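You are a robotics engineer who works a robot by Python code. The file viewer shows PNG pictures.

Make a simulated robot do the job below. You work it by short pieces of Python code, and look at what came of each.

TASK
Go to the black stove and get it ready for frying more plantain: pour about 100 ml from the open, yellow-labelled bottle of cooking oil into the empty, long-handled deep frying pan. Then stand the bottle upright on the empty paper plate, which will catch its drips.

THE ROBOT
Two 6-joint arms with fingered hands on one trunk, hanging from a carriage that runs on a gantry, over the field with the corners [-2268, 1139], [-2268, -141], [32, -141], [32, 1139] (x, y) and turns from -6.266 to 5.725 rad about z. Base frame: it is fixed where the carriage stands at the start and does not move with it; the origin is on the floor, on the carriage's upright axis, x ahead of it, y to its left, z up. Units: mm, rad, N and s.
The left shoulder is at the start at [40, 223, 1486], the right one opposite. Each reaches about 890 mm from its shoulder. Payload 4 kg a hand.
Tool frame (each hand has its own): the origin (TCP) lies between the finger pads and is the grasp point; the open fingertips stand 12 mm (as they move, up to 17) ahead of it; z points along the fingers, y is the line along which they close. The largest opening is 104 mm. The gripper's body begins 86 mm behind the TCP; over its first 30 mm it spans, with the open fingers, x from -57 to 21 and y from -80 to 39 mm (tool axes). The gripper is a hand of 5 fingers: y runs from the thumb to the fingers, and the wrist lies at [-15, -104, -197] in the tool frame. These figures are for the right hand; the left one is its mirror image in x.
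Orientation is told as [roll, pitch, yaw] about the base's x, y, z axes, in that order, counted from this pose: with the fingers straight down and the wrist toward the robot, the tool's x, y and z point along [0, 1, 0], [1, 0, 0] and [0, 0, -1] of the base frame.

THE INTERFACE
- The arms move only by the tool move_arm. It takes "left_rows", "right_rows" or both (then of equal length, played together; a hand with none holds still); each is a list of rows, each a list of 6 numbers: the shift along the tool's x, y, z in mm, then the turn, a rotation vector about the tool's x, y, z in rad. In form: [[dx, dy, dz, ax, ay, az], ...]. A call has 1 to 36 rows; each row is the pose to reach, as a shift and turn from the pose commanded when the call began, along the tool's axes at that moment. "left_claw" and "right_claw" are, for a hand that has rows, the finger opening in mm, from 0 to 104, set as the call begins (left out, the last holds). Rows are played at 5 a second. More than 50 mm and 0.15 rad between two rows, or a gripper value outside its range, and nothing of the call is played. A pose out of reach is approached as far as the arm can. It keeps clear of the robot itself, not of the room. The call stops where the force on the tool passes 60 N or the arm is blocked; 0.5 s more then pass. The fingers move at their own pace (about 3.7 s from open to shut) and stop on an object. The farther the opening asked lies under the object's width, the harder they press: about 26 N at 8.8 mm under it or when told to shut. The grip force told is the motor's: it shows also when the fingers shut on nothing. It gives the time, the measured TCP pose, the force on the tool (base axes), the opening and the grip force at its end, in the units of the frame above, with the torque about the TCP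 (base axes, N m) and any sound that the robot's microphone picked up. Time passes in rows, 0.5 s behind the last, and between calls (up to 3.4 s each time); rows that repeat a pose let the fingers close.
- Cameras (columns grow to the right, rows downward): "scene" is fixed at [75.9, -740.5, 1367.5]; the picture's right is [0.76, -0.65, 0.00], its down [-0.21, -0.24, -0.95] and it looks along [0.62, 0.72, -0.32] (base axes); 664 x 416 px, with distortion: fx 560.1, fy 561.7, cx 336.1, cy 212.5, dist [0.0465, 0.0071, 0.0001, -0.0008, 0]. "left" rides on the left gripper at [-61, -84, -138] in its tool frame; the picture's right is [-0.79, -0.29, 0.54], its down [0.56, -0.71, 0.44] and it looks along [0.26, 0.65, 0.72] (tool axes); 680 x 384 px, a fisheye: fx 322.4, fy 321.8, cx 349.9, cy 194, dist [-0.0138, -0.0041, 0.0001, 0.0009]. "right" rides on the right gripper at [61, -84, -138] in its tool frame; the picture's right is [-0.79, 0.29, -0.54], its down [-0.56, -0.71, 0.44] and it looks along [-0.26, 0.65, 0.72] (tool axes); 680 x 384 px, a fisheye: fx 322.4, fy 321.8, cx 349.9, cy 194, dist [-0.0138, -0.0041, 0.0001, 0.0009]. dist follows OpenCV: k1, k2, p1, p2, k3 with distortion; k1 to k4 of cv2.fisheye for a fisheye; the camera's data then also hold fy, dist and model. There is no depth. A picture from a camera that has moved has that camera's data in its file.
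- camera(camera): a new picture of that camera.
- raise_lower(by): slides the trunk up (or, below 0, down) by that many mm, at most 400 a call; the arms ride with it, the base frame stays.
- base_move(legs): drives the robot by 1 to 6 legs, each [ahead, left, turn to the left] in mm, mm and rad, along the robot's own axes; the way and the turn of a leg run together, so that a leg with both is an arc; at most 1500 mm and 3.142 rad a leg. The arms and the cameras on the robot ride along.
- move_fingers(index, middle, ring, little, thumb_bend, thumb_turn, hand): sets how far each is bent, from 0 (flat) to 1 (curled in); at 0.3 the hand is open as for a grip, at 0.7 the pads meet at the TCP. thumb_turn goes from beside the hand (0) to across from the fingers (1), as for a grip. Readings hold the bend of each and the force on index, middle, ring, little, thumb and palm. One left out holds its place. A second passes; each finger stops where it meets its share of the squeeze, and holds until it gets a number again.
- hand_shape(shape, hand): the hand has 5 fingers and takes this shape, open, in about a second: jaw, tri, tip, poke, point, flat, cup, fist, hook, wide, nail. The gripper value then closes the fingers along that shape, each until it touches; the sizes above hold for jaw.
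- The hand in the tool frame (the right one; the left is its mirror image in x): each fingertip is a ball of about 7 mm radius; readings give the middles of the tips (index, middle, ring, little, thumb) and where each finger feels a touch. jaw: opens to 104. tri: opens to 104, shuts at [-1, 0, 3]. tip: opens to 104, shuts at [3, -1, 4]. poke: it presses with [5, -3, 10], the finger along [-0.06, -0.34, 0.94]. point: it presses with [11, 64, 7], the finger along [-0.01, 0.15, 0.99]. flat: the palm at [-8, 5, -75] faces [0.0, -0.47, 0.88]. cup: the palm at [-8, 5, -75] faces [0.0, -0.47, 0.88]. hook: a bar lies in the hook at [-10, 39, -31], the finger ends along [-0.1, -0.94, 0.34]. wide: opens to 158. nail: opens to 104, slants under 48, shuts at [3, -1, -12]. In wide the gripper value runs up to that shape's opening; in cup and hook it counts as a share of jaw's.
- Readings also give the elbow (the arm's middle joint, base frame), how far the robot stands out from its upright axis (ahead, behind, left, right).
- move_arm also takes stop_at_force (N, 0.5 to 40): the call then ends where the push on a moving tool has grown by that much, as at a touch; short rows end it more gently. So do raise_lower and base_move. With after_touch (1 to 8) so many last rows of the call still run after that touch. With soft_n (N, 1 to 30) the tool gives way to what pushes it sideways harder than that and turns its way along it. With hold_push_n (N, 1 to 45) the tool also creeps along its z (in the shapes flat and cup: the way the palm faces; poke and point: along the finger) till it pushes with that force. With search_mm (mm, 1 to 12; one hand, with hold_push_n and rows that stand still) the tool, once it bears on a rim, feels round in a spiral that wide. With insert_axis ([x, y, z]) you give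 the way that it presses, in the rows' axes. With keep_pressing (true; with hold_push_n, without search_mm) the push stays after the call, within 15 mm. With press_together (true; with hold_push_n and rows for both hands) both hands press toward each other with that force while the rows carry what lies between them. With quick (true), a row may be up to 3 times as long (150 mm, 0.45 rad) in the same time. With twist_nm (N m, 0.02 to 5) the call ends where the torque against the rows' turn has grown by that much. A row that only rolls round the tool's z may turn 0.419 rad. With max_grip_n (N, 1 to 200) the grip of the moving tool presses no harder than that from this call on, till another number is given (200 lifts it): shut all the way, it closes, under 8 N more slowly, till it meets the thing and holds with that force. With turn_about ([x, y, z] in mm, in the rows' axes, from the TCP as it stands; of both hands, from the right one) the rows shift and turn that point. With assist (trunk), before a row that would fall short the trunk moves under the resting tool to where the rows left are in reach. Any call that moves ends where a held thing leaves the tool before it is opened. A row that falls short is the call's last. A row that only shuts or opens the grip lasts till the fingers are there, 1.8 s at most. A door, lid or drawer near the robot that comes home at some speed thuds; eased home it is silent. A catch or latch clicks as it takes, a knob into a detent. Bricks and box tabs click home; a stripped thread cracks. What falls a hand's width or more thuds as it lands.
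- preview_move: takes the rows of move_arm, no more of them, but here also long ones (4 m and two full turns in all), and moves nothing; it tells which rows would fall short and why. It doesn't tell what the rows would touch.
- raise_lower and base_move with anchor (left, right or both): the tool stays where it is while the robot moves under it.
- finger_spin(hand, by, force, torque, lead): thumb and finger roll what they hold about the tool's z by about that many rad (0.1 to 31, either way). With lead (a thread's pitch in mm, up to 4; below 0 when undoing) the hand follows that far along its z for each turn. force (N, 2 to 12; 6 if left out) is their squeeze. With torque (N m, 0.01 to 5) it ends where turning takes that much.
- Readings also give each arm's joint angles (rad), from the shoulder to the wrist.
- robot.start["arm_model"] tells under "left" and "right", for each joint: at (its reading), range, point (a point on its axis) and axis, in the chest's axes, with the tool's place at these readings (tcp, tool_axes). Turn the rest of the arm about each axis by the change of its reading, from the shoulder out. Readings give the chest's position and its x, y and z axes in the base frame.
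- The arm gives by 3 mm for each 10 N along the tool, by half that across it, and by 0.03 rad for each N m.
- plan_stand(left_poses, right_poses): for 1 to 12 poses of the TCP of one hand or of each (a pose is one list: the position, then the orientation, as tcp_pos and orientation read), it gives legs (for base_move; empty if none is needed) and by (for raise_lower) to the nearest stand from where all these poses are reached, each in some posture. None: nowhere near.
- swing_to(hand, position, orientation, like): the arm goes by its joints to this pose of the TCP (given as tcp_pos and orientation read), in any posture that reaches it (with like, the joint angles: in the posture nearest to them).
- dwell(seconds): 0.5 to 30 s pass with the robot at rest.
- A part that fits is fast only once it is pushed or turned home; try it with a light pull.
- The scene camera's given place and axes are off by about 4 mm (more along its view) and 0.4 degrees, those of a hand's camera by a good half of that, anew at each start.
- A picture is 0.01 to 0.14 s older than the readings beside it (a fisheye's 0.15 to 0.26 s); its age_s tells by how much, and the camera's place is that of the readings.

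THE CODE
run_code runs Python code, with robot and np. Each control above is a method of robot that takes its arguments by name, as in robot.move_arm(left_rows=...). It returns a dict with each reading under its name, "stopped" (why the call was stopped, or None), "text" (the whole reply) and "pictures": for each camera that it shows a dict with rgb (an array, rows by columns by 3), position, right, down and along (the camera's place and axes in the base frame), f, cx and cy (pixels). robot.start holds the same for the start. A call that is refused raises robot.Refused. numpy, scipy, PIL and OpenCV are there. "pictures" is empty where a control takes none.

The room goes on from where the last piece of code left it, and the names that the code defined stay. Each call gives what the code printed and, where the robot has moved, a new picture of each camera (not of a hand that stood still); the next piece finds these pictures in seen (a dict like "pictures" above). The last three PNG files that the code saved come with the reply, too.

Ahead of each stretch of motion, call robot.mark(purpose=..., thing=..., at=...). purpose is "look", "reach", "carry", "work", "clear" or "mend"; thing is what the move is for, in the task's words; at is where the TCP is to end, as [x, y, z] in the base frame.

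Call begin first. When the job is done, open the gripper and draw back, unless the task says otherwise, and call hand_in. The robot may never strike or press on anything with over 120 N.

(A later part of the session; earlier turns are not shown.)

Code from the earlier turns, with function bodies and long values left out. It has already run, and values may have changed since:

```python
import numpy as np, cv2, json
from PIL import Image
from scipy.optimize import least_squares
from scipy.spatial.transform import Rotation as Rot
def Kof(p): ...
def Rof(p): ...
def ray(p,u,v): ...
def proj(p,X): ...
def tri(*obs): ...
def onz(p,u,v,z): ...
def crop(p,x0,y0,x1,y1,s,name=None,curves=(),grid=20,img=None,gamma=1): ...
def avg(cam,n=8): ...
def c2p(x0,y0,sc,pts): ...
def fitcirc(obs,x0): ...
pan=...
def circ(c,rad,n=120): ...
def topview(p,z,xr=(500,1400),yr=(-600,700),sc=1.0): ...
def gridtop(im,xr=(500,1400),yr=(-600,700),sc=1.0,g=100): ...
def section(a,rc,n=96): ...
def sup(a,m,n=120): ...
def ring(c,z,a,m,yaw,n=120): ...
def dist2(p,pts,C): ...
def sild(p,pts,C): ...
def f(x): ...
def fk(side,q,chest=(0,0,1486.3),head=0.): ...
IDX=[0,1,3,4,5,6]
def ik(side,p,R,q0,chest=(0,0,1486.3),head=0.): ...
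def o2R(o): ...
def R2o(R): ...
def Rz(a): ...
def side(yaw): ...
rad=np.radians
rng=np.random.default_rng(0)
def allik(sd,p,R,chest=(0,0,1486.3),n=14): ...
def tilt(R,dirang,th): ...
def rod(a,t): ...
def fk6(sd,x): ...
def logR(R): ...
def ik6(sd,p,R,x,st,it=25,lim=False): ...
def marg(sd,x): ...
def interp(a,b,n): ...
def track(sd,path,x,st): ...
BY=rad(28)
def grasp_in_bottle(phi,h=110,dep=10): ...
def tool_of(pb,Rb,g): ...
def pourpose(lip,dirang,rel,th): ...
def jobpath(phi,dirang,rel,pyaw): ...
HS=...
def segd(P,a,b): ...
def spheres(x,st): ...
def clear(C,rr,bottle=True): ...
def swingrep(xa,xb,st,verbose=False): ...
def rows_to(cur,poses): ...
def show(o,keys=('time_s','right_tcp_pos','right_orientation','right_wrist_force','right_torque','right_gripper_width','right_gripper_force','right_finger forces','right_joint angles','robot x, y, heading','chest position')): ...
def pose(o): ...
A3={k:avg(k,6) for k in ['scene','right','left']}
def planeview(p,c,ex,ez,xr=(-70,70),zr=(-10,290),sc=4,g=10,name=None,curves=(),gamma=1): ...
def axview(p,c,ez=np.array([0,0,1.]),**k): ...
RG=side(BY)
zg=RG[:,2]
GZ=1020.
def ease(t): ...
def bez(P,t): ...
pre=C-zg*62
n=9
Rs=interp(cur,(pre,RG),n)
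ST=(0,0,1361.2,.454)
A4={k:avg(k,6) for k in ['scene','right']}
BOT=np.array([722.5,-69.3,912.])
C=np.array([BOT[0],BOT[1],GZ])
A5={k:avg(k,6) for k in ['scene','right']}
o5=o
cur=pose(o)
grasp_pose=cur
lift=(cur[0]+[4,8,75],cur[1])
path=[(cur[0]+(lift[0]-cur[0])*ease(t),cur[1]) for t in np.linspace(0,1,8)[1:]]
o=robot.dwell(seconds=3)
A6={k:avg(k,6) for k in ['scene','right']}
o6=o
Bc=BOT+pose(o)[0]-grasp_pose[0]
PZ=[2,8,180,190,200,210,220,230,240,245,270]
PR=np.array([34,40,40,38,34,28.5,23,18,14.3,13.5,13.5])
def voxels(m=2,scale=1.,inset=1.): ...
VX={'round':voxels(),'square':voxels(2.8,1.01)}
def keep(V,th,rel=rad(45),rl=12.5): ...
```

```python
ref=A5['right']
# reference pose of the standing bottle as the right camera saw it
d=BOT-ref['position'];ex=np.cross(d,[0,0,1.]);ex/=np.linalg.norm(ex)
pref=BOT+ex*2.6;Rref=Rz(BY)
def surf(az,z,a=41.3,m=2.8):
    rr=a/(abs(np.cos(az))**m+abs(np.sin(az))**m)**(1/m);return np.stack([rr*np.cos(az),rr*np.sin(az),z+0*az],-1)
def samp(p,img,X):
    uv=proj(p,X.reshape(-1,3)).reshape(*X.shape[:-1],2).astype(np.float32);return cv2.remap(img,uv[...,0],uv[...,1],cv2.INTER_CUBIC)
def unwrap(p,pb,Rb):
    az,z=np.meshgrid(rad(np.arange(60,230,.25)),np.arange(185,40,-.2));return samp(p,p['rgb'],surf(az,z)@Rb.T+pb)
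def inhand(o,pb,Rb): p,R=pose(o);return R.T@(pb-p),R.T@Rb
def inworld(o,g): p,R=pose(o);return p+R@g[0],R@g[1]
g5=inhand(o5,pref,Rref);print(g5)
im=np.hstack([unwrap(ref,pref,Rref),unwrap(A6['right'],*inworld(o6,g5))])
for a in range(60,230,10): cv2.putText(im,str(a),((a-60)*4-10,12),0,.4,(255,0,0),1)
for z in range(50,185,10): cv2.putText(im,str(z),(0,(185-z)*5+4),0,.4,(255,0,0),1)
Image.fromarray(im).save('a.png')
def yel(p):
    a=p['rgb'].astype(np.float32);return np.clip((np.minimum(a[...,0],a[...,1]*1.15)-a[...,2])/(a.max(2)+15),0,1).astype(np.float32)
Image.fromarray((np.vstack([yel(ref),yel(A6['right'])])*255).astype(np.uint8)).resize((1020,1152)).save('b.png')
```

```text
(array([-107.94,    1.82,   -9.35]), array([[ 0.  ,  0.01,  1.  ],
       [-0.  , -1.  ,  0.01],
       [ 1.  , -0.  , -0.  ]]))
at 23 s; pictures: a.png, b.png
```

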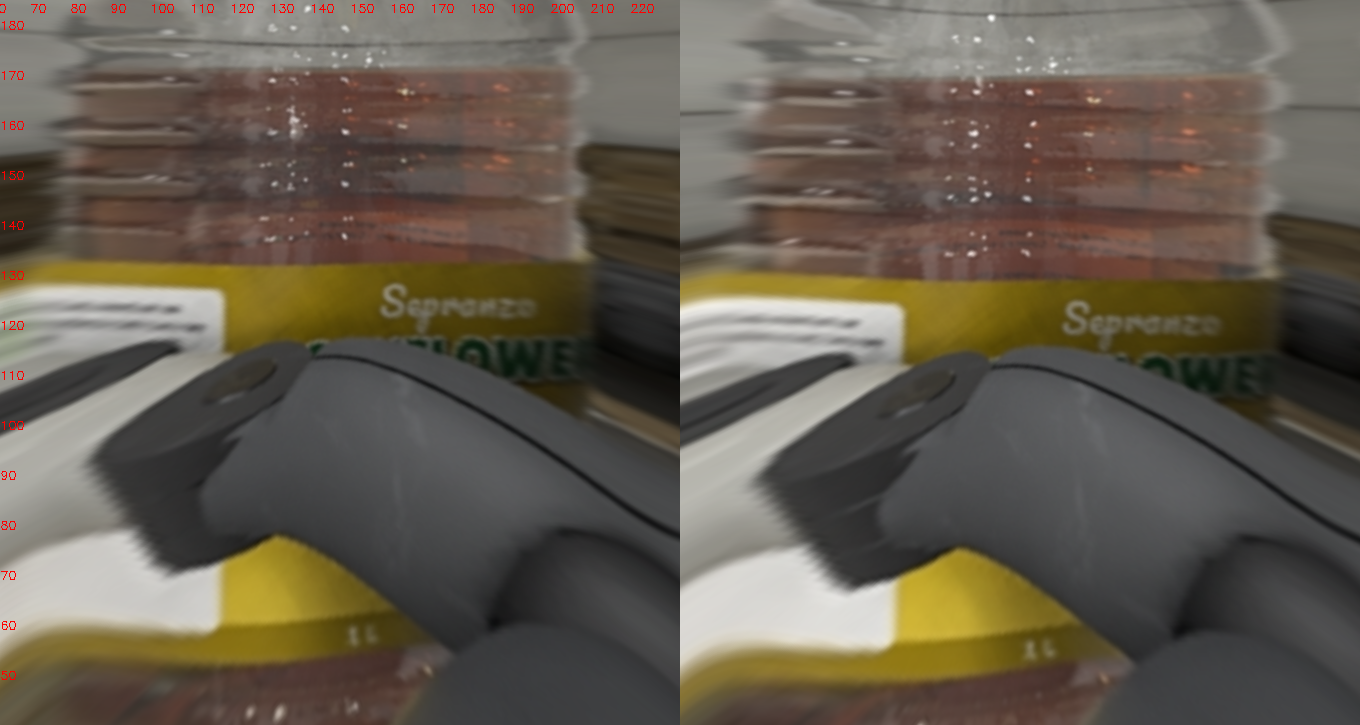

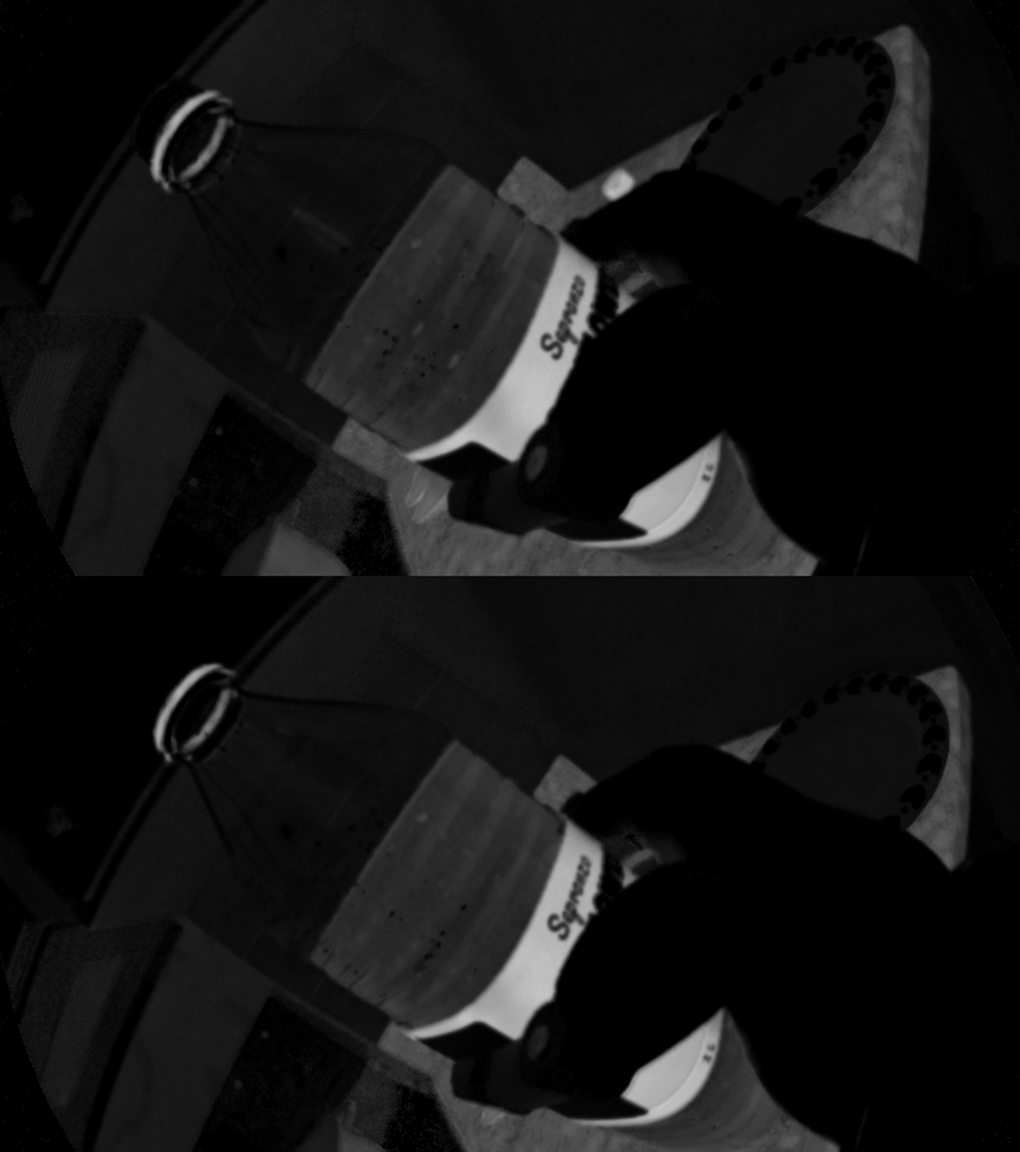

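```python
def patch(a0,a1,z0,z1,a=41.3,m=2.8,da=1.):
    az,z=np.meshgrid(rad(np.arange(a0,a1,da)),np.arange(z0,z1,.5));return surf(az,z,a,m)
PT=[patch(150,194,119,136),patch(100,132,120,136),patch(104,152,49,66),patch(70,210,249,257.5,18,2,2)]
def nrm(v): v=v-v.mean();return (v/(v.std()+1e-6)).ravel()/np.sqrt(v.size)
from scipy.ndimage import map_coordinates
def samp2(p,img,X): uv=proj(p,X.reshape(-1,3));return map_coordinates(img,[uv[:,1],uv[:,0]],order=1,mode='nearest')
def trackb(p,pb,Rb):
    cc=np.array([0,0,130.])
    for sg in (4,2,1):
        I0=cv2.GaussianBlur(yel(ref),(0,0),sg).astype(float);I=cv2.GaussianBlur(yel(p),(0,0),sg).astype(float)
        T=[nrm(samp2(ref,I0,X@Rref.T+pref)) for X in PT]
        def mk(x): R=Rb@Rot.from_rotvec(x[3:]/100).as_matrix();return pb+Rb@cc+x[:3]-R@cc,R
        def f(x):
            a,R=mk(x);return np.concatenate([nrm(samp2(p,I,X@R.T+a))-t for X,t in zip(PT,T)]+[x*.002])
        def jac(x): return np.array([(f(x+e*.1)-f(x-e*.1))/.2 for e in np.eye(6)]).T
        q=least_squares(f,np.zeros(6),jac=jac,max_nfev=25);pb,Rb=mk(q.x)
    return pb,Rb,2*q.cost
def tiltof(Rb): return np.degrees(np.arccos(Rb[2,2])),np.degrees(np.arctan2(Rb[1,2],Rb[0,2]))
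pb,Rb,c=trackb(A6['right'],*inworld(o6,g5));g=inhand(o6,pb,Rb);g6=g;print(pb,tiltof(Rb),c,g)
def tool_for(pb,Rb,g): R=Rb@g[1].T;return pb-R@g[0],R
BS=np.concatenate([surf(rad(np.arange(0,360,15.)),z,np.interp(z,PZ,PR)+1.3,np.interp(z,[180,235],[2.8,2])) for z in range(0,271,10)])
def checkpath(path,g,x,every=3):
    mg,sv,xs=track('right',path,x,ST);print('margin',mg,sv)
    for i in list(range(0,len(xs),every))+[len(xs)-1]:
        p,R=path[i];pb,Rb=p+R@g[0],R@g[1]
        print(i,p.round(),'tilt %.0f'%tiltof(Rb)[0],'mouth',(pb+Rb[:,2]*270).round(),xs[i],list(clear(*spheres(xs[i],ST),False).values()),list(clear(BS@Rb.T+pb,0,False).values()))
DA,REL=rad(95),rad(45)
cur=pose(o);end=tool_for(*pourpose([772,312,1090],DA,REL,rad(68)),g)
v=Rot.from_matrix(cur[1].T@end[1]).as_rotvec()
mid=(cur[0]+end[0])/2+[12,0,35]
path=[(bez([cur[0],mid,end[0]],ease(t)),cur[1]@Rot.from_rotvec(v*ease(t)**1.3).as_matrix()) for t in np.linspace(0,1,27)[1:]]
checkpath(path,g,np.array(o['right_joint angles'])[IDX])
print(robot.preview_move(right_rows=rows_to(cur,path))['text'])
```

```text
[727.26 -62.75 986.7 ] (np.float64(1.4076851619098945), np.float64(-133.7039400427159)) 0.09654235239826922 (array([-109.52,    0.82,   -8.2 ]), array([[ 0.03,  0.01,  1.  ],
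       [-0.  , -1.  ,  0.01],
       [ 1.  , -0.  , -0.03]]))
margin 0.35832899668683105 64.56368244111398
0 [ 735.  -57. 1096.] tilt 1 mouth [ 723.  -66. 1257.] [ 0.15  0.28  1.83  2.32  0.78 -0.59] [276, 118, 234, 117] [306, 126, 225, 70]
3 [ 739.  -44. 1096.] tilt 1 mouth [ 728.  -48. 1257.] [ 0.18  0.25  1.81  2.3   0.77 -0.64] [288, 109, 221, 119] [318, 121, 215, 71]
6 [ 748.  -19. 1095.] tilt 6 mouth [ 739.   -8. 1256.] [ 0.22  0.2   1.76  2.29  0.73 -0.77] [308, 92, 197, 123] [334, 115, 198, 68]
9 [ 759.   14. 1091.] tilt 15 mouth [ 751.   50. 1248.] [ 0.28  0.15  1.69  2.29  0.67 -0.96] [335, 74, 164, 129] [353, 110, 176, 62]
12 [ 769.   52. 1082.] tilt 27 mouth [ 762.  118. 1229.] [ 0.34  0.1   1.6   2.3   0.61 -1.21] [356, 56, 127, 134] [375, 106, 146, 55]
15 [ 778.   89. 1069.] tilt 40 mouth [ 770.  186. 1198.] [ 0.41  0.05  1.5   2.32  0.56 -1.49] [372, 42, 91, 113] [398, 100, 109, 51]
18 [ 785.  122. 1055.] tilt 53 mouth [ 773.  244. 1159.] [ 0.48  0.01  1.39  2.34  0.53 -1.74] [383, 35, 60, 92] [422, 86, 73, 49]
21 [ 790.  148. 1041.] tilt 62 mouth [ 773.  285. 1124.] [ 0.54 -0.02  1.29  2.34  0.51 -1.93] [394, 35, 37, 76] [444, 68, 45, 47]
24 [ 792.  161. 1034.] tilt 68 mouth [ 773.  305. 1103.] [ 0.58 -0.04  1.23  2.33  0.5  -2.01] [400, 36, 26, 67] [457, 57, 31, 47]
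25 [ 792.  162. 1033.] tilt 68 mouth [ 773.  306. 1102.] [ 0.58 -0.04  1.22  2.33  0.5  -2.02] [400, 36, 25, 67] [458, 57, 30, 47]
every row is in reach
right fingertips at the last pose, as now bent (base frame): [[826.0, 163.0, 1060.0], [826.0, 145.0, 1054.0], [825.0, 125.0, 1050.0], [819.0, 99.0, 1053.0], [763.0, 171.0, 1003.0]]
at 23 s; pictures: scene
```

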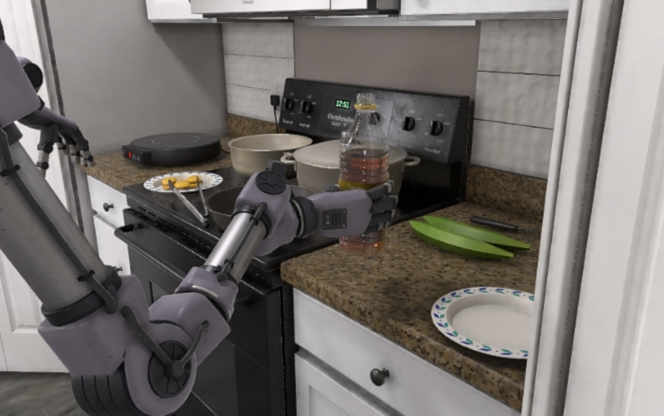

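```python
robot.mark(purpose='carry',thing='yellow-labelled bottle of cooking oil',at=list(end[0]))
o=robot.move_arm(right_rows=rows_to(cur,path));show(o)
def look(o,n=1):
    global g,pb,Rb,pr
    pr=avg('right',n);pb,Rb,c=trackb(pr,*inworld(o,g));g=inhand(o,pb,Rb)
    dn=np.array([0,0,-1.]);dn=dn-Rb[:,2]*(dn@Rb[:,2]);dn/=np.linalg.norm(dn)
    lip=pb+Rb[:,2]*270+dn*12.5
    print('t',o['time_s'],'tilt',np.array(tiltof(Rb)),'lip',lip,'cost %.2f'%c,'in hand',g[0],np.degrees(g[1][1:,2]))
    return lip
lip=look(o,3)
crop(pr,40,0,460,330,3,'a.png',[(circ([0,0,270],14,40)@Rb.T+pb,(0,255,0)),(circ([0,0,253],18,40)@Rb.T+pb,(0,255,255)),(circ(pan,pan[3],200),(255,0,255))]);
```

```text
stopped: None {'time_s': 28.7, 'right_tcp_pos': [791.4, 162.3, 1031.7], 'right_orientation': [0.489, -0.72, -0.261], 'right_wrist_force': [-1.2, 0.7, -7.6], 'right_torque': [0.12, -0.07, 0.02], 'right_gripper_width': 75.3, 'right_gripper_force': 23.8, 'right_finger forces': [5.3, 7.3, 1.7, 3.1, 23.4, 0.0], 'right_joint angles': [0.579, -0.038, 0.0, 1.222, 2.334, 0.499, -2.021], 'robot x, y, heading': [-3.8, 3.1, 0.454], 'chest position': [-1.0, 0.7, 1361.4]}
t 28.7 tilt [66.73 95.46] lip [ 771.99  309.73 1089.9 ] cost 0.29 in hand [-110.78   -0.76   -3.97] [ 1.12 -2.54]
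at 29 s; pictures: scene, right, a.png
```

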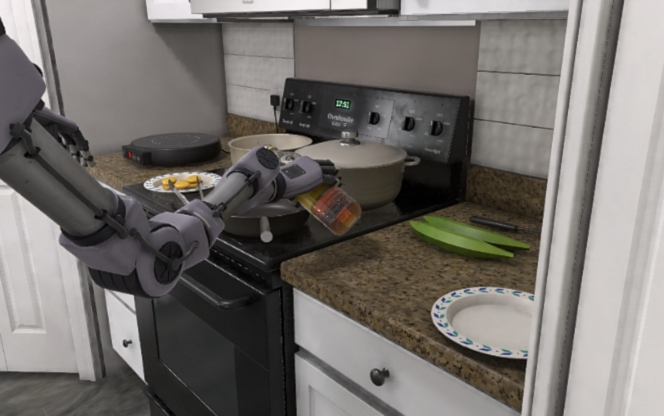

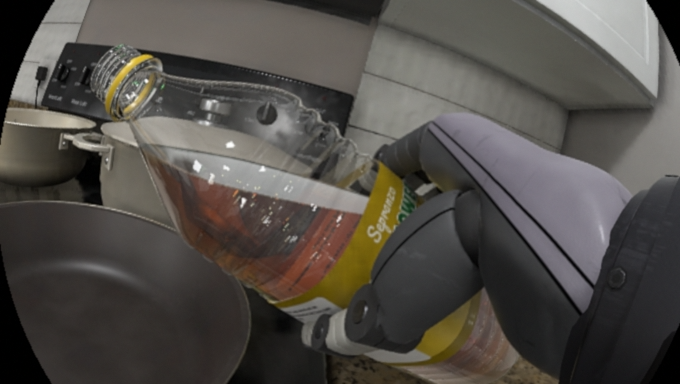

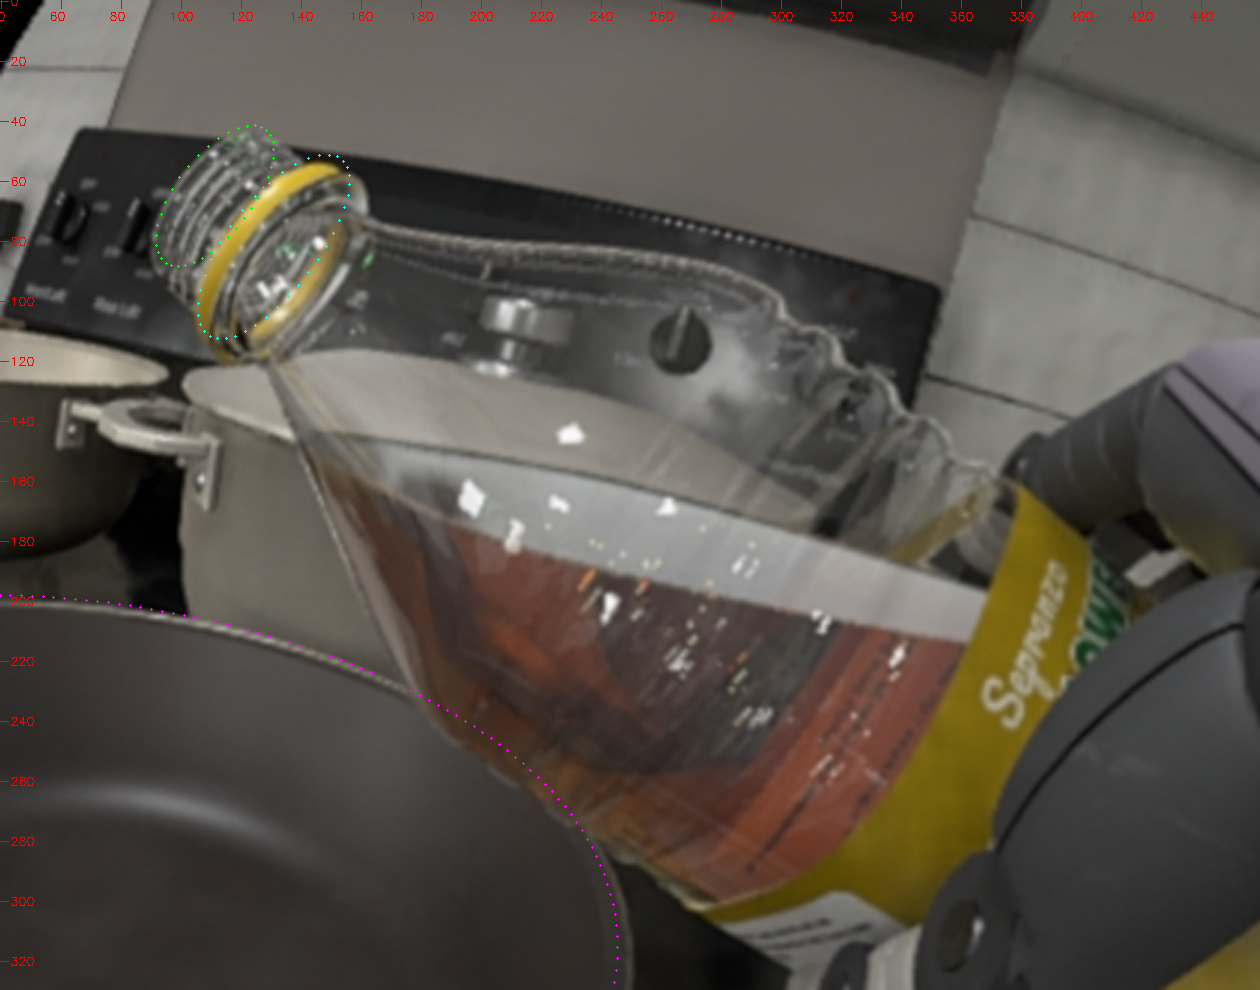

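```python
def level(V,vol,pb,Rb): h=V@Rb[2]+pb[2];return np.partition(h,int(vol*1000))[int(vol*1000)]
azg,zg_=np.meshgrid(rad(np.arange(0,360,1.)),np.arange(130,270,.5))
INN=surf(azg,zg_,np.interp(zg_,PZ,PR)*np.interp(zg_,[180,235],[1.01,1])-1,np.interp(zg_,[180,235],[2.8,2])).reshape(-1,3)
def wline(pb,Rb,z): W=INN@Rb.T+pb;return W[abs(W[:,2]-z)<.04]
def pic(name,vol=915):
    z=level(VX['square'],vol,pb,Rb);print('model level',z,'below lip',lip[2]-z)
    crop(pr,0,0,440,384,3,name,[(circ([0,0,270],14,40)@Rb.T+pb,(0,255,0)),(wline(pb,Rb,z),(0,255,255))])
pic('a.png')
def tiltrows(o,dth,newlip,n):
    cur=pose(o);ax=np.cross([0,0,1.],Rb[:,2]);ax/=np.linalg.norm(ax);out=[]
    for t in np.linspace(0,1,n+1)[1:]:
        Q=rod(ax,rad(dth)*ease(t));out.append((lip+(np.array(newlip)-lip)*ease(t)+Q@(cur[0]-lip),Q@cur[1]))
    return out
path=tiltrows(o,75.5-tiltof(Rb)[0],[772,314,1068],8)
checkpath(path,g,np.array(o['right_joint angles'])[IDX],4)
robot.mark(purpose='work',thing='pour about 100 ml of cooking oil into the deep frying pan',at=list(path[-1][0]))
o=robot.move_arm(right_rows=rows_to(pose(o),path));show(o)
o=robot.dwell(seconds=4);print(o['right_mean force'],o['left_mean force'])
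lip=look(o,3);pic('b.png');pr75=pr
```

```text
model level 1067.0557330563838 below lip 22.843863093885602
margin 0.34545700858155504 64.40513676107498
0 [ 791.  162. 1032.] tilt 67 mouth [ 772.  305. 1100.] [ 0.58 -0.04  1.22  2.33  0.5  -2.03] [400, 35, 24, 65] [458, 55, 27, 42]
4 [ 792.  160. 1033.] tilt 73 mouth [ 772.  309. 1087.] [ 0.59 -0.05  1.22  2.32  0.52 -2.12] [402, 37, 30, 65] [456, 53, 26, 51]
7 [ 792.  159. 1033.] tilt 76 mouth [ 772.  311. 1080.] [ 0.59 -0.06  1.22  2.31  0.53 -2.16] [404, 38, 32, 65] [456, 51, 25, 55]
stopped: None {'time_s': 30.5, 'right_tcp_pos': [791.4, 158.6, 1033.1], 'right_orientation': [0.294, -0.763, -0.131], 'right_wrist_force': [0.0, 0.0, -8.8], 'right_torque': [0.15, -0.02, -0.01], 'right_gripper_width': 69.5, 'right_gripper_force': 24.5, 'right_finger forces': [8.8, 7.5, 2.4, 2.5, 26.9, 0.0], 'right_joint angles': [0.588, -0.052, 0.0, 1.227, 2.306, 0.527, -2.159], 'robot x, y, heading': [-3.8, 3.1, 0.454], 'chest position': [-1.0, 0.8, 1361.4]}
[0.15, 0.09, -8.47] [-0.13, -0.02, -0.01]
t 34.6 tilt [72.78 95.96] lip [ 768.53  312.54 1076.58] cost 0.44 in hand [-108.95   -3.78   -1.33] [ 2.51 -4.74]
model level 1065.9922962930493 below lip 10.592368891016122
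at 35 s; pictures: scene, right, a.png, b.png
```

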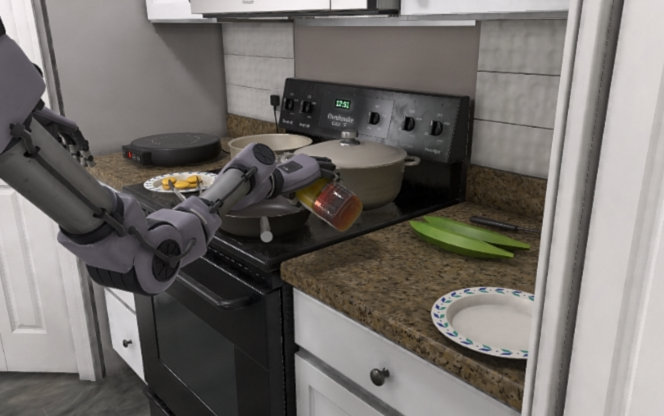

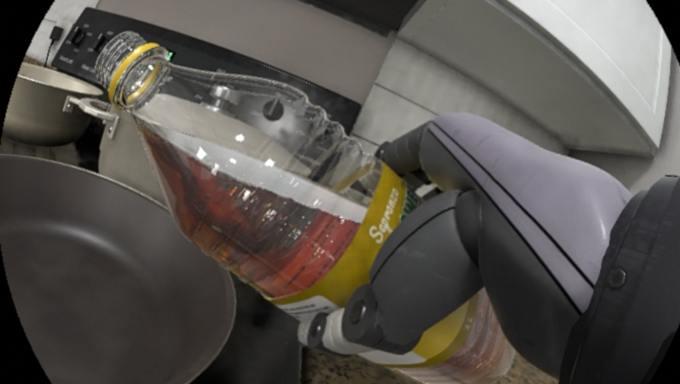

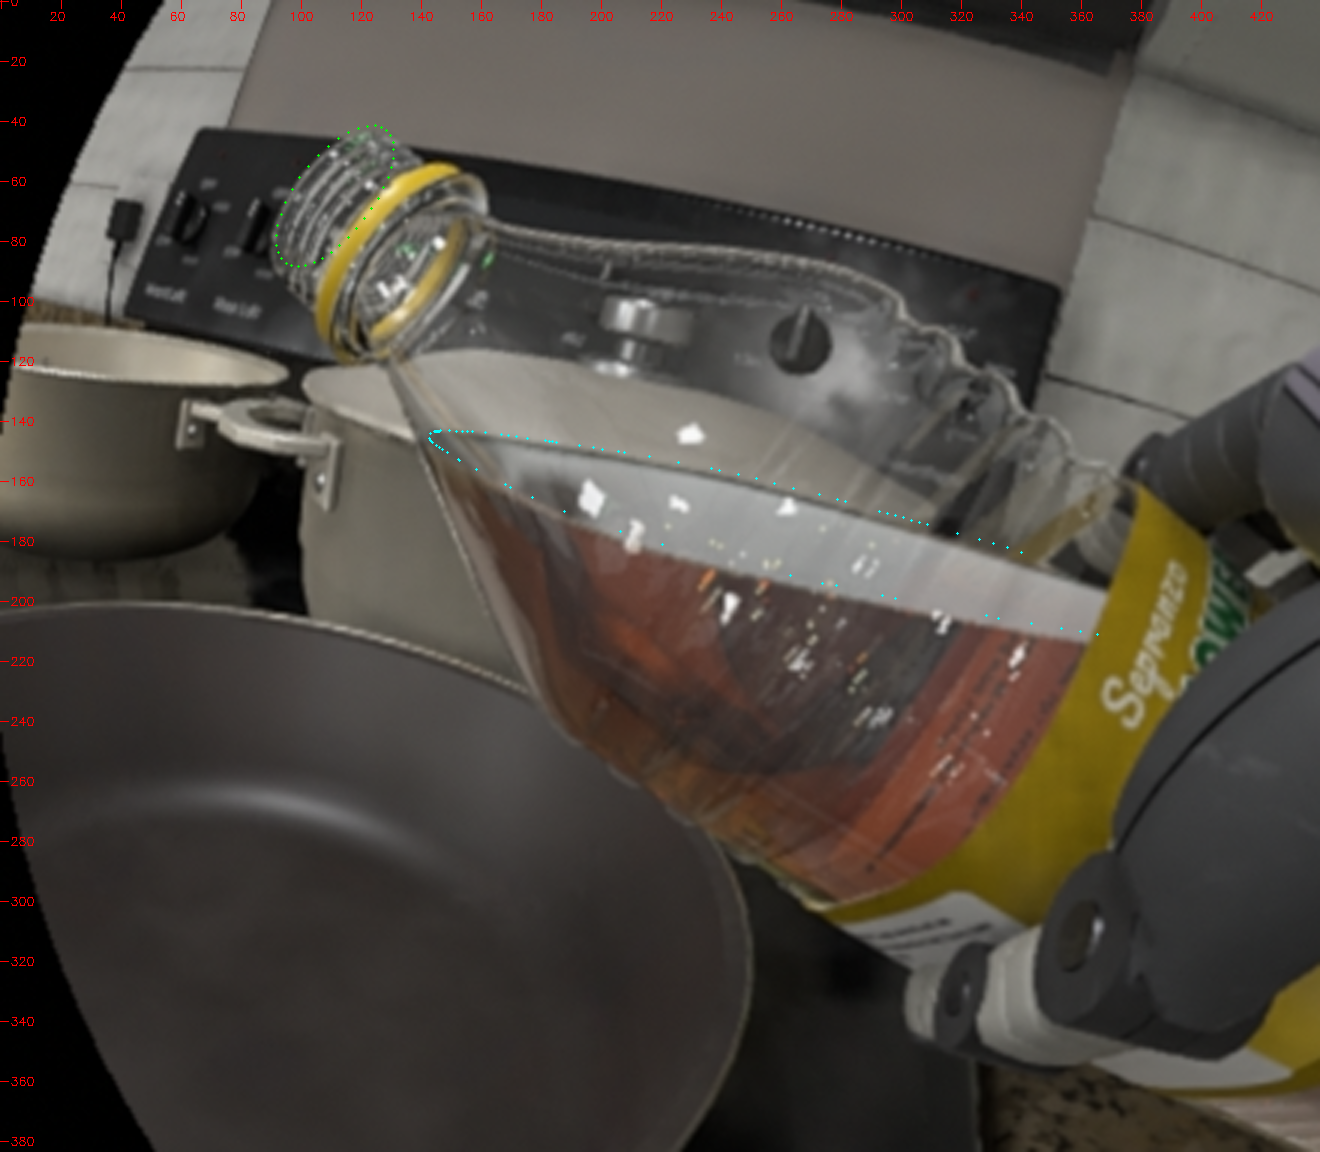

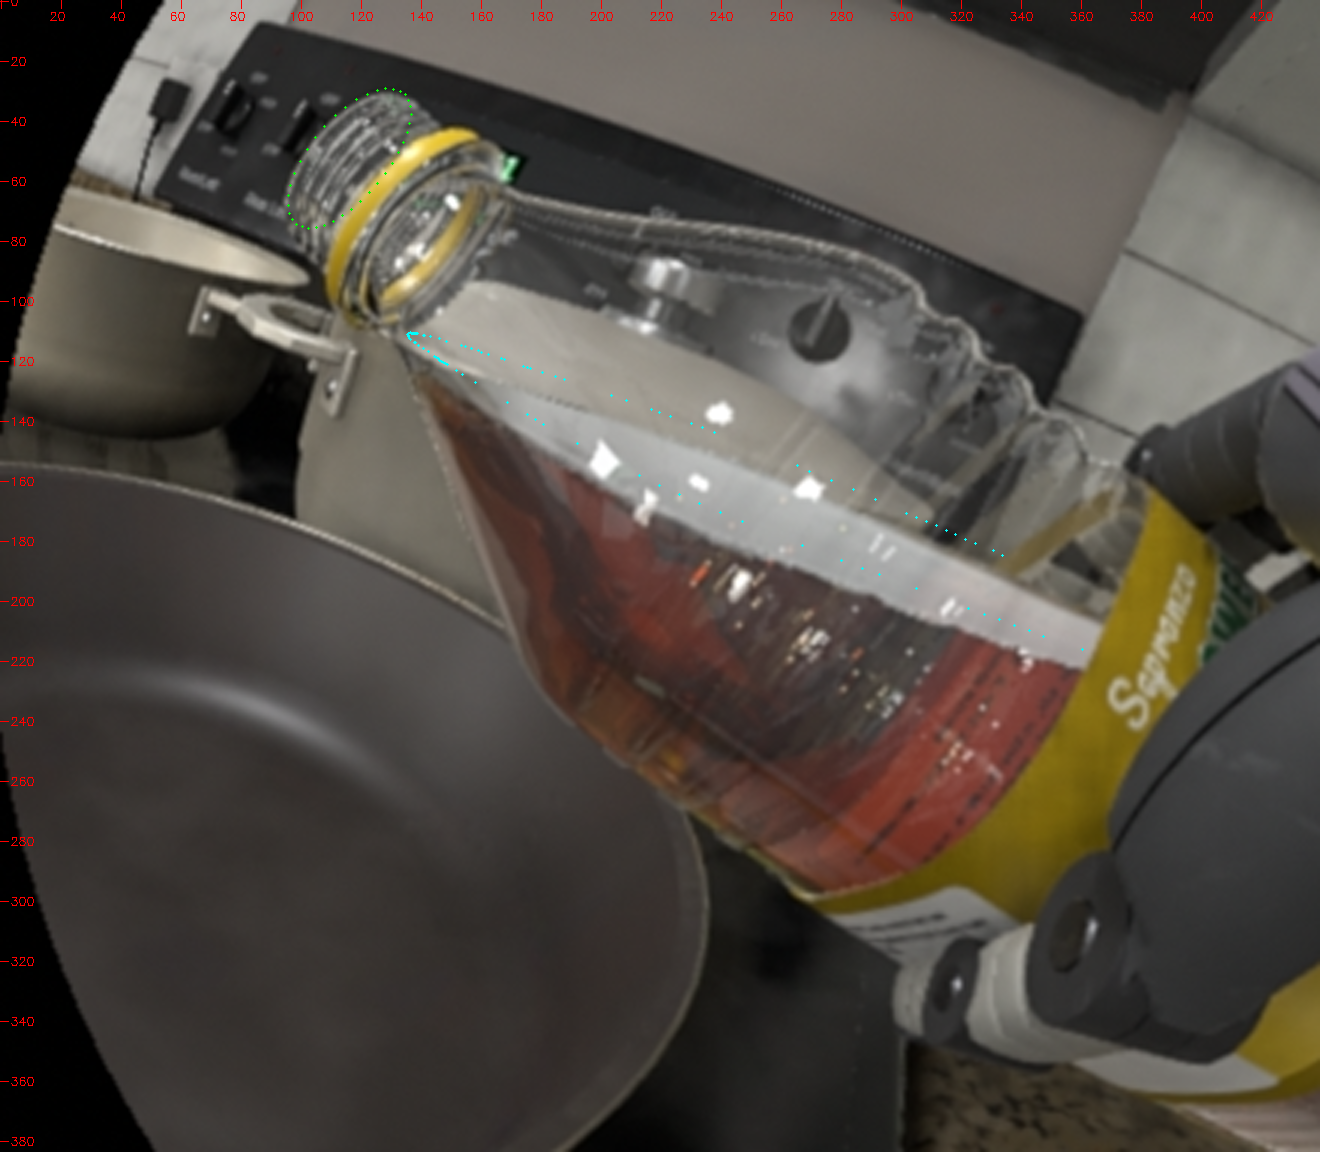

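```python
print('\n'.join(x for x in o['text'].split('\n') if not x.startswith('left')))
lip=look(o,2)
q=robot.preview_move(right_rows=[[0]*6]);print(q['text'])
crop(seen['scene'],200,120,400,270,6,'a.png');
```

```text
time_s: 34.6
right_tcp_pos: [791.3, 158.5, 1033.1]
right_orientation: [0.294, -0.763, -0.131]
right_wrist_force: [0.0, 0.4, -7.9]
right_mean force: [0.15, 0.09, -8.47]
right_torque: [0.13, -0.05, 0.01]
right_gripper_width: 69.7
right_gripper_force: 23.8
right_shape: jaw
right_bend: [0.43, 0.44, 0.44, 0.45, 0.46, 0.98]
right_finger forces: [8.7, 7.8, 2.6, 3.0, 27.9, 0.0]
right_fingertips: [[9.4, 42.2, 5.0], [-10.7, 40.8, 3.9], [-29.2, 39.9, 0.1], [-50.9, 40.1, -13.0], [1.0, -43.1, 3.1]]
right_touch: [[9.5, 36.7, 5.3], [-10.1, 36.6, 4.0], [-28.4, 36.0, 0.3], [-50.9, 32.9, -27.1], [1.0, -37.7, -0.1]]
right_joint angles: [0.588, -0.052, 0.0, 1.227, 2.306, 0.529, -2.159]
right_elbow: [319.1, -68.4, 1092.1]
trunk travel left (down, up): [-534.0, 266.0]
robot x, y, heading: [-3.8, 3.1, 0.454]
stands out: [824.0, 94.0, 330.0, 281.0]
chest position: [-1.0, 0.7, 1361.4]
chest axes: [[0.8976, 0.4408, -0.0007], [-0.4408, 0.8976, 0.0002], [0.0007, 0.0001, 1.0]]
t 34.6 tilt [72.79 95.95] lip [ 768.55  312.54 1076.57] cost 0.44 in hand [-108.95   -3.78   -1.36] [ 2.51 -4.73]
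every row is in reach
right fingertips at the last pose, as now bent (base frame): [[825.0, 165.0, 1061.0], [825.0, 146.0, 1058.0], [824.0, 127.0, 1056.0], [816.0, 103.0, 1059.0], [764.0, 164.0, 1002.0]]
at 35 s; pictures: scene, a.png
```

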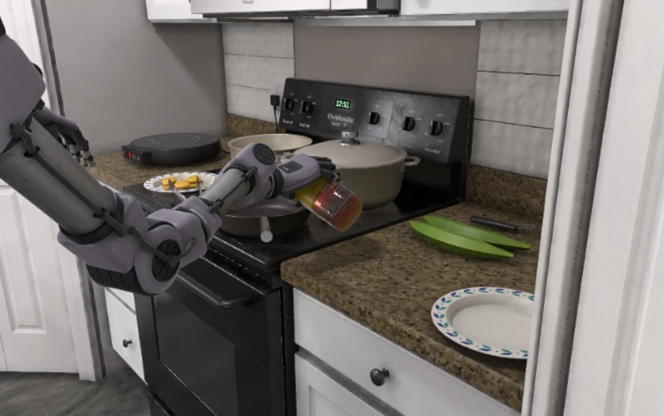

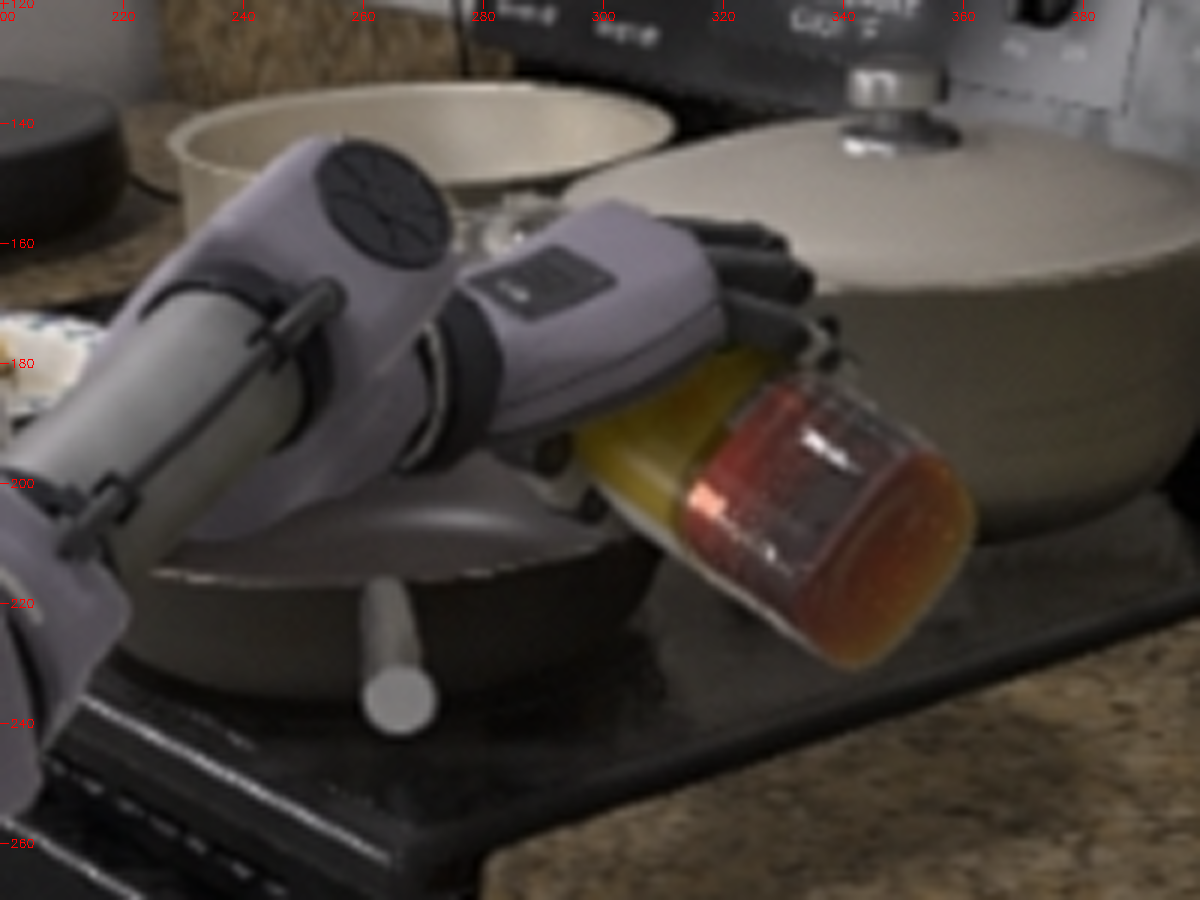

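```python
path=tiltrows(o,78.7-tiltof(Rb)[0],[770,315,1061],8)
checkpath(path,g,np.array(o['right_joint angles'])[IDX],8)
o=robot.move_arm(right_rows=rows_to(pose(o),path));show(o)
lip=look(o,2);pic('a.png')
```

```text
margin 0.33551968569618623 66.46539242519987
0 [ 791.  158. 1033.] tilt 73 mouth [ 769.  309. 1088.] [ 0.59 -0.06  1.23  2.31  0.53 -2.17] [404, 38, 33, 65] [456, 52, 28, 53]
7 [ 793.  157. 1034.] tilt 79 mouth [ 770.  313. 1073.] [ 0.6  -0.07  1.22  2.28  0.54 -2.24] [406, 41, 38, 65] [457, 50, 26, 62]
stopped: None {'time_s': 36.3, 'right_tcp_pos': [793.6, 158.2, 1035.8], 'right_orientation': [0.154, -0.782, -0.035], 'right_wrist_force': [0.1, -0.4, -8.8], 'right_torque': [0.11, -0.03, 0.0], 'right_gripper_width': 69.7, 'right_gripper_force': 24.4, 'right_finger forces': [8.8, 7.8, 2.5, 3.1, 27.9, 0.0], 'right_joint angles': [0.602, -0.063, 0.0, 1.216, 2.276, 0.543, -2.243], 'robot x, y, heading': [-3.8, 3.1, 0.454], 'chest position': [-1.0, 0.7, 1361.4]}
t 36.3 tilt [78.78 95.91] lip [ 771.47  315.68 1060.99] cost 0.45 in hand [-109.47   -4.12    0.39] [ 2.37 -4.67]
model level 1063.7025780944668 below lip -2.71471160921692
at 37 s; pictures: scene, right, a.png
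```

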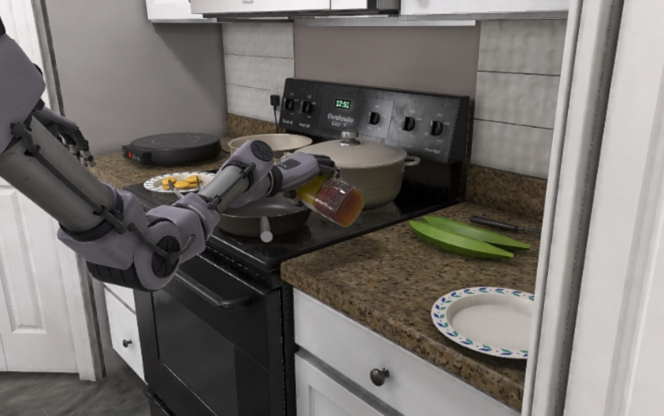

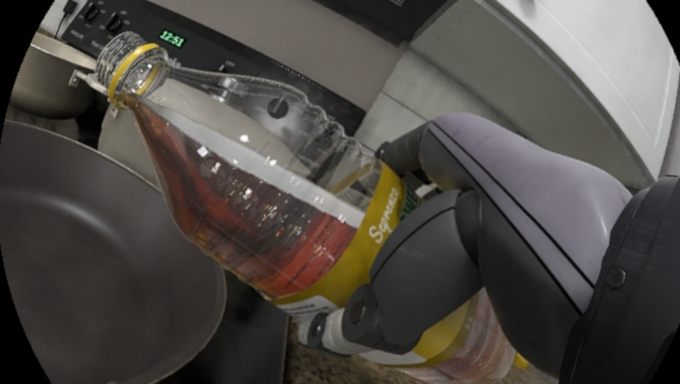

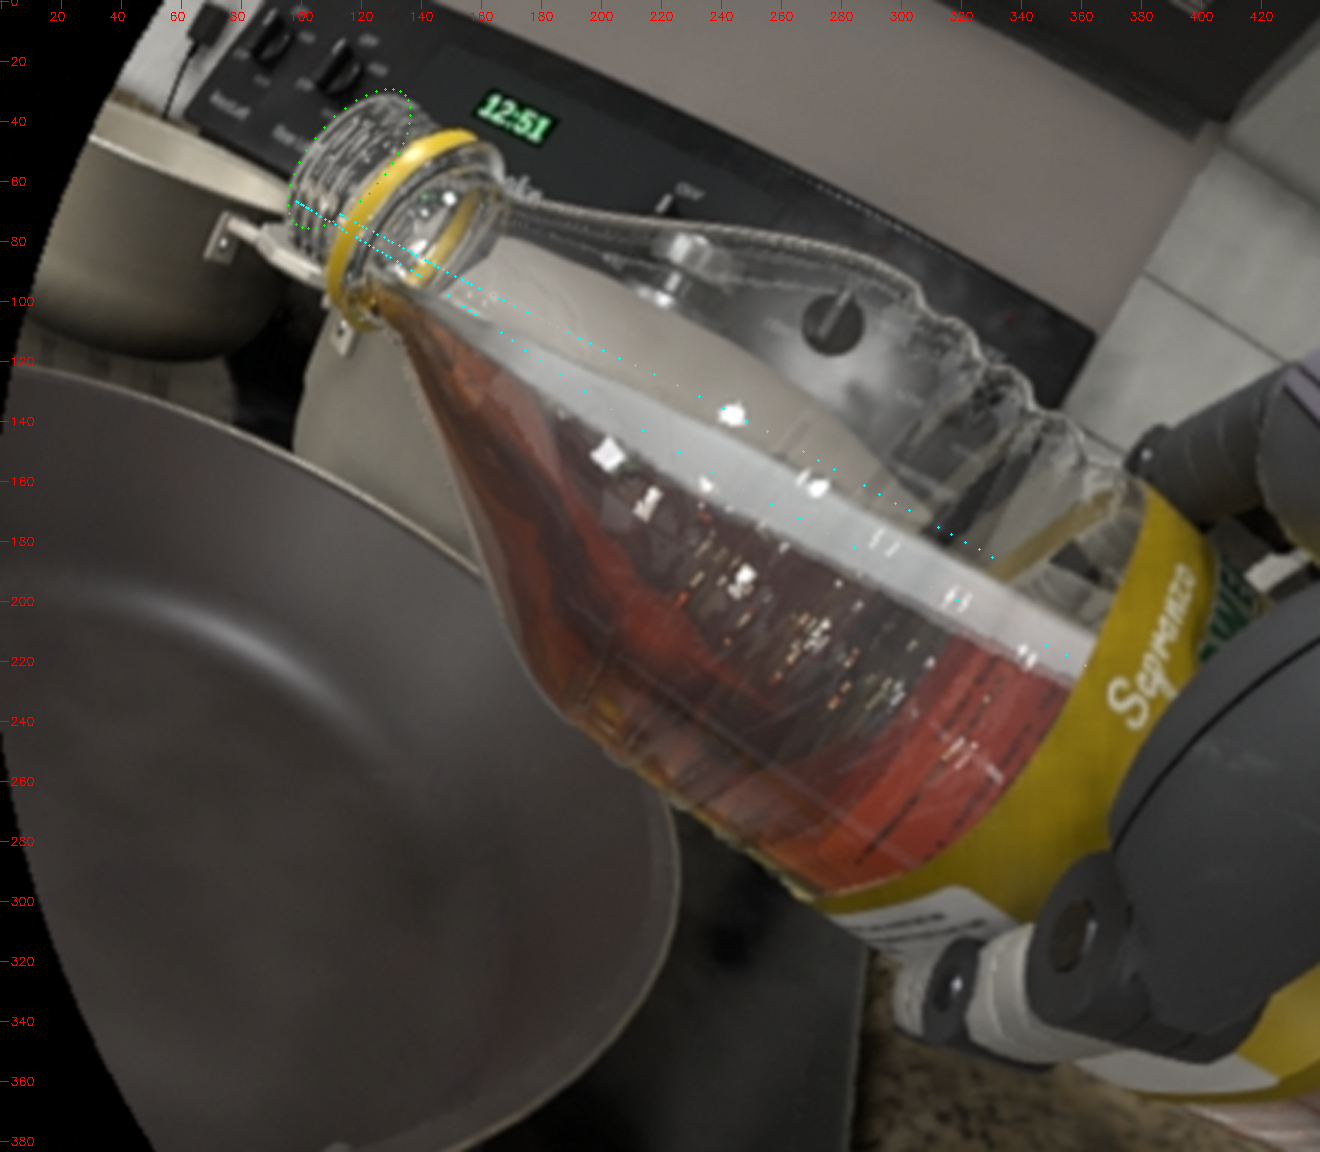

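```python
lip=look(o,3);z=level(VX['square'],915,pb,Rb)
crop(pr,0,0,440,384,3,'a.png',[(wline(pb,Rb,z-4),(0,255,255)),(circ(pan,pan[3],200),(255,0,255))])
crop(pr,70,20,220,160,8,'b.png',grid=10);pr78=pr
print(pr['position'],pr['along'],pr['right'])
```

```text
t 36.3 tilt [78.78 95.94] lip [ 771.32  315.74 1060.81] cost 0.45 in hand [-109.42   -4.28    0.51] [ 2.35 -4.69]
[ 632.5  201.  1079.4] [ 0.98 -0.18 -0.08] [-0.12 -0.86  0.5 ]
at 40 s; pictures: a.png, b.png
```

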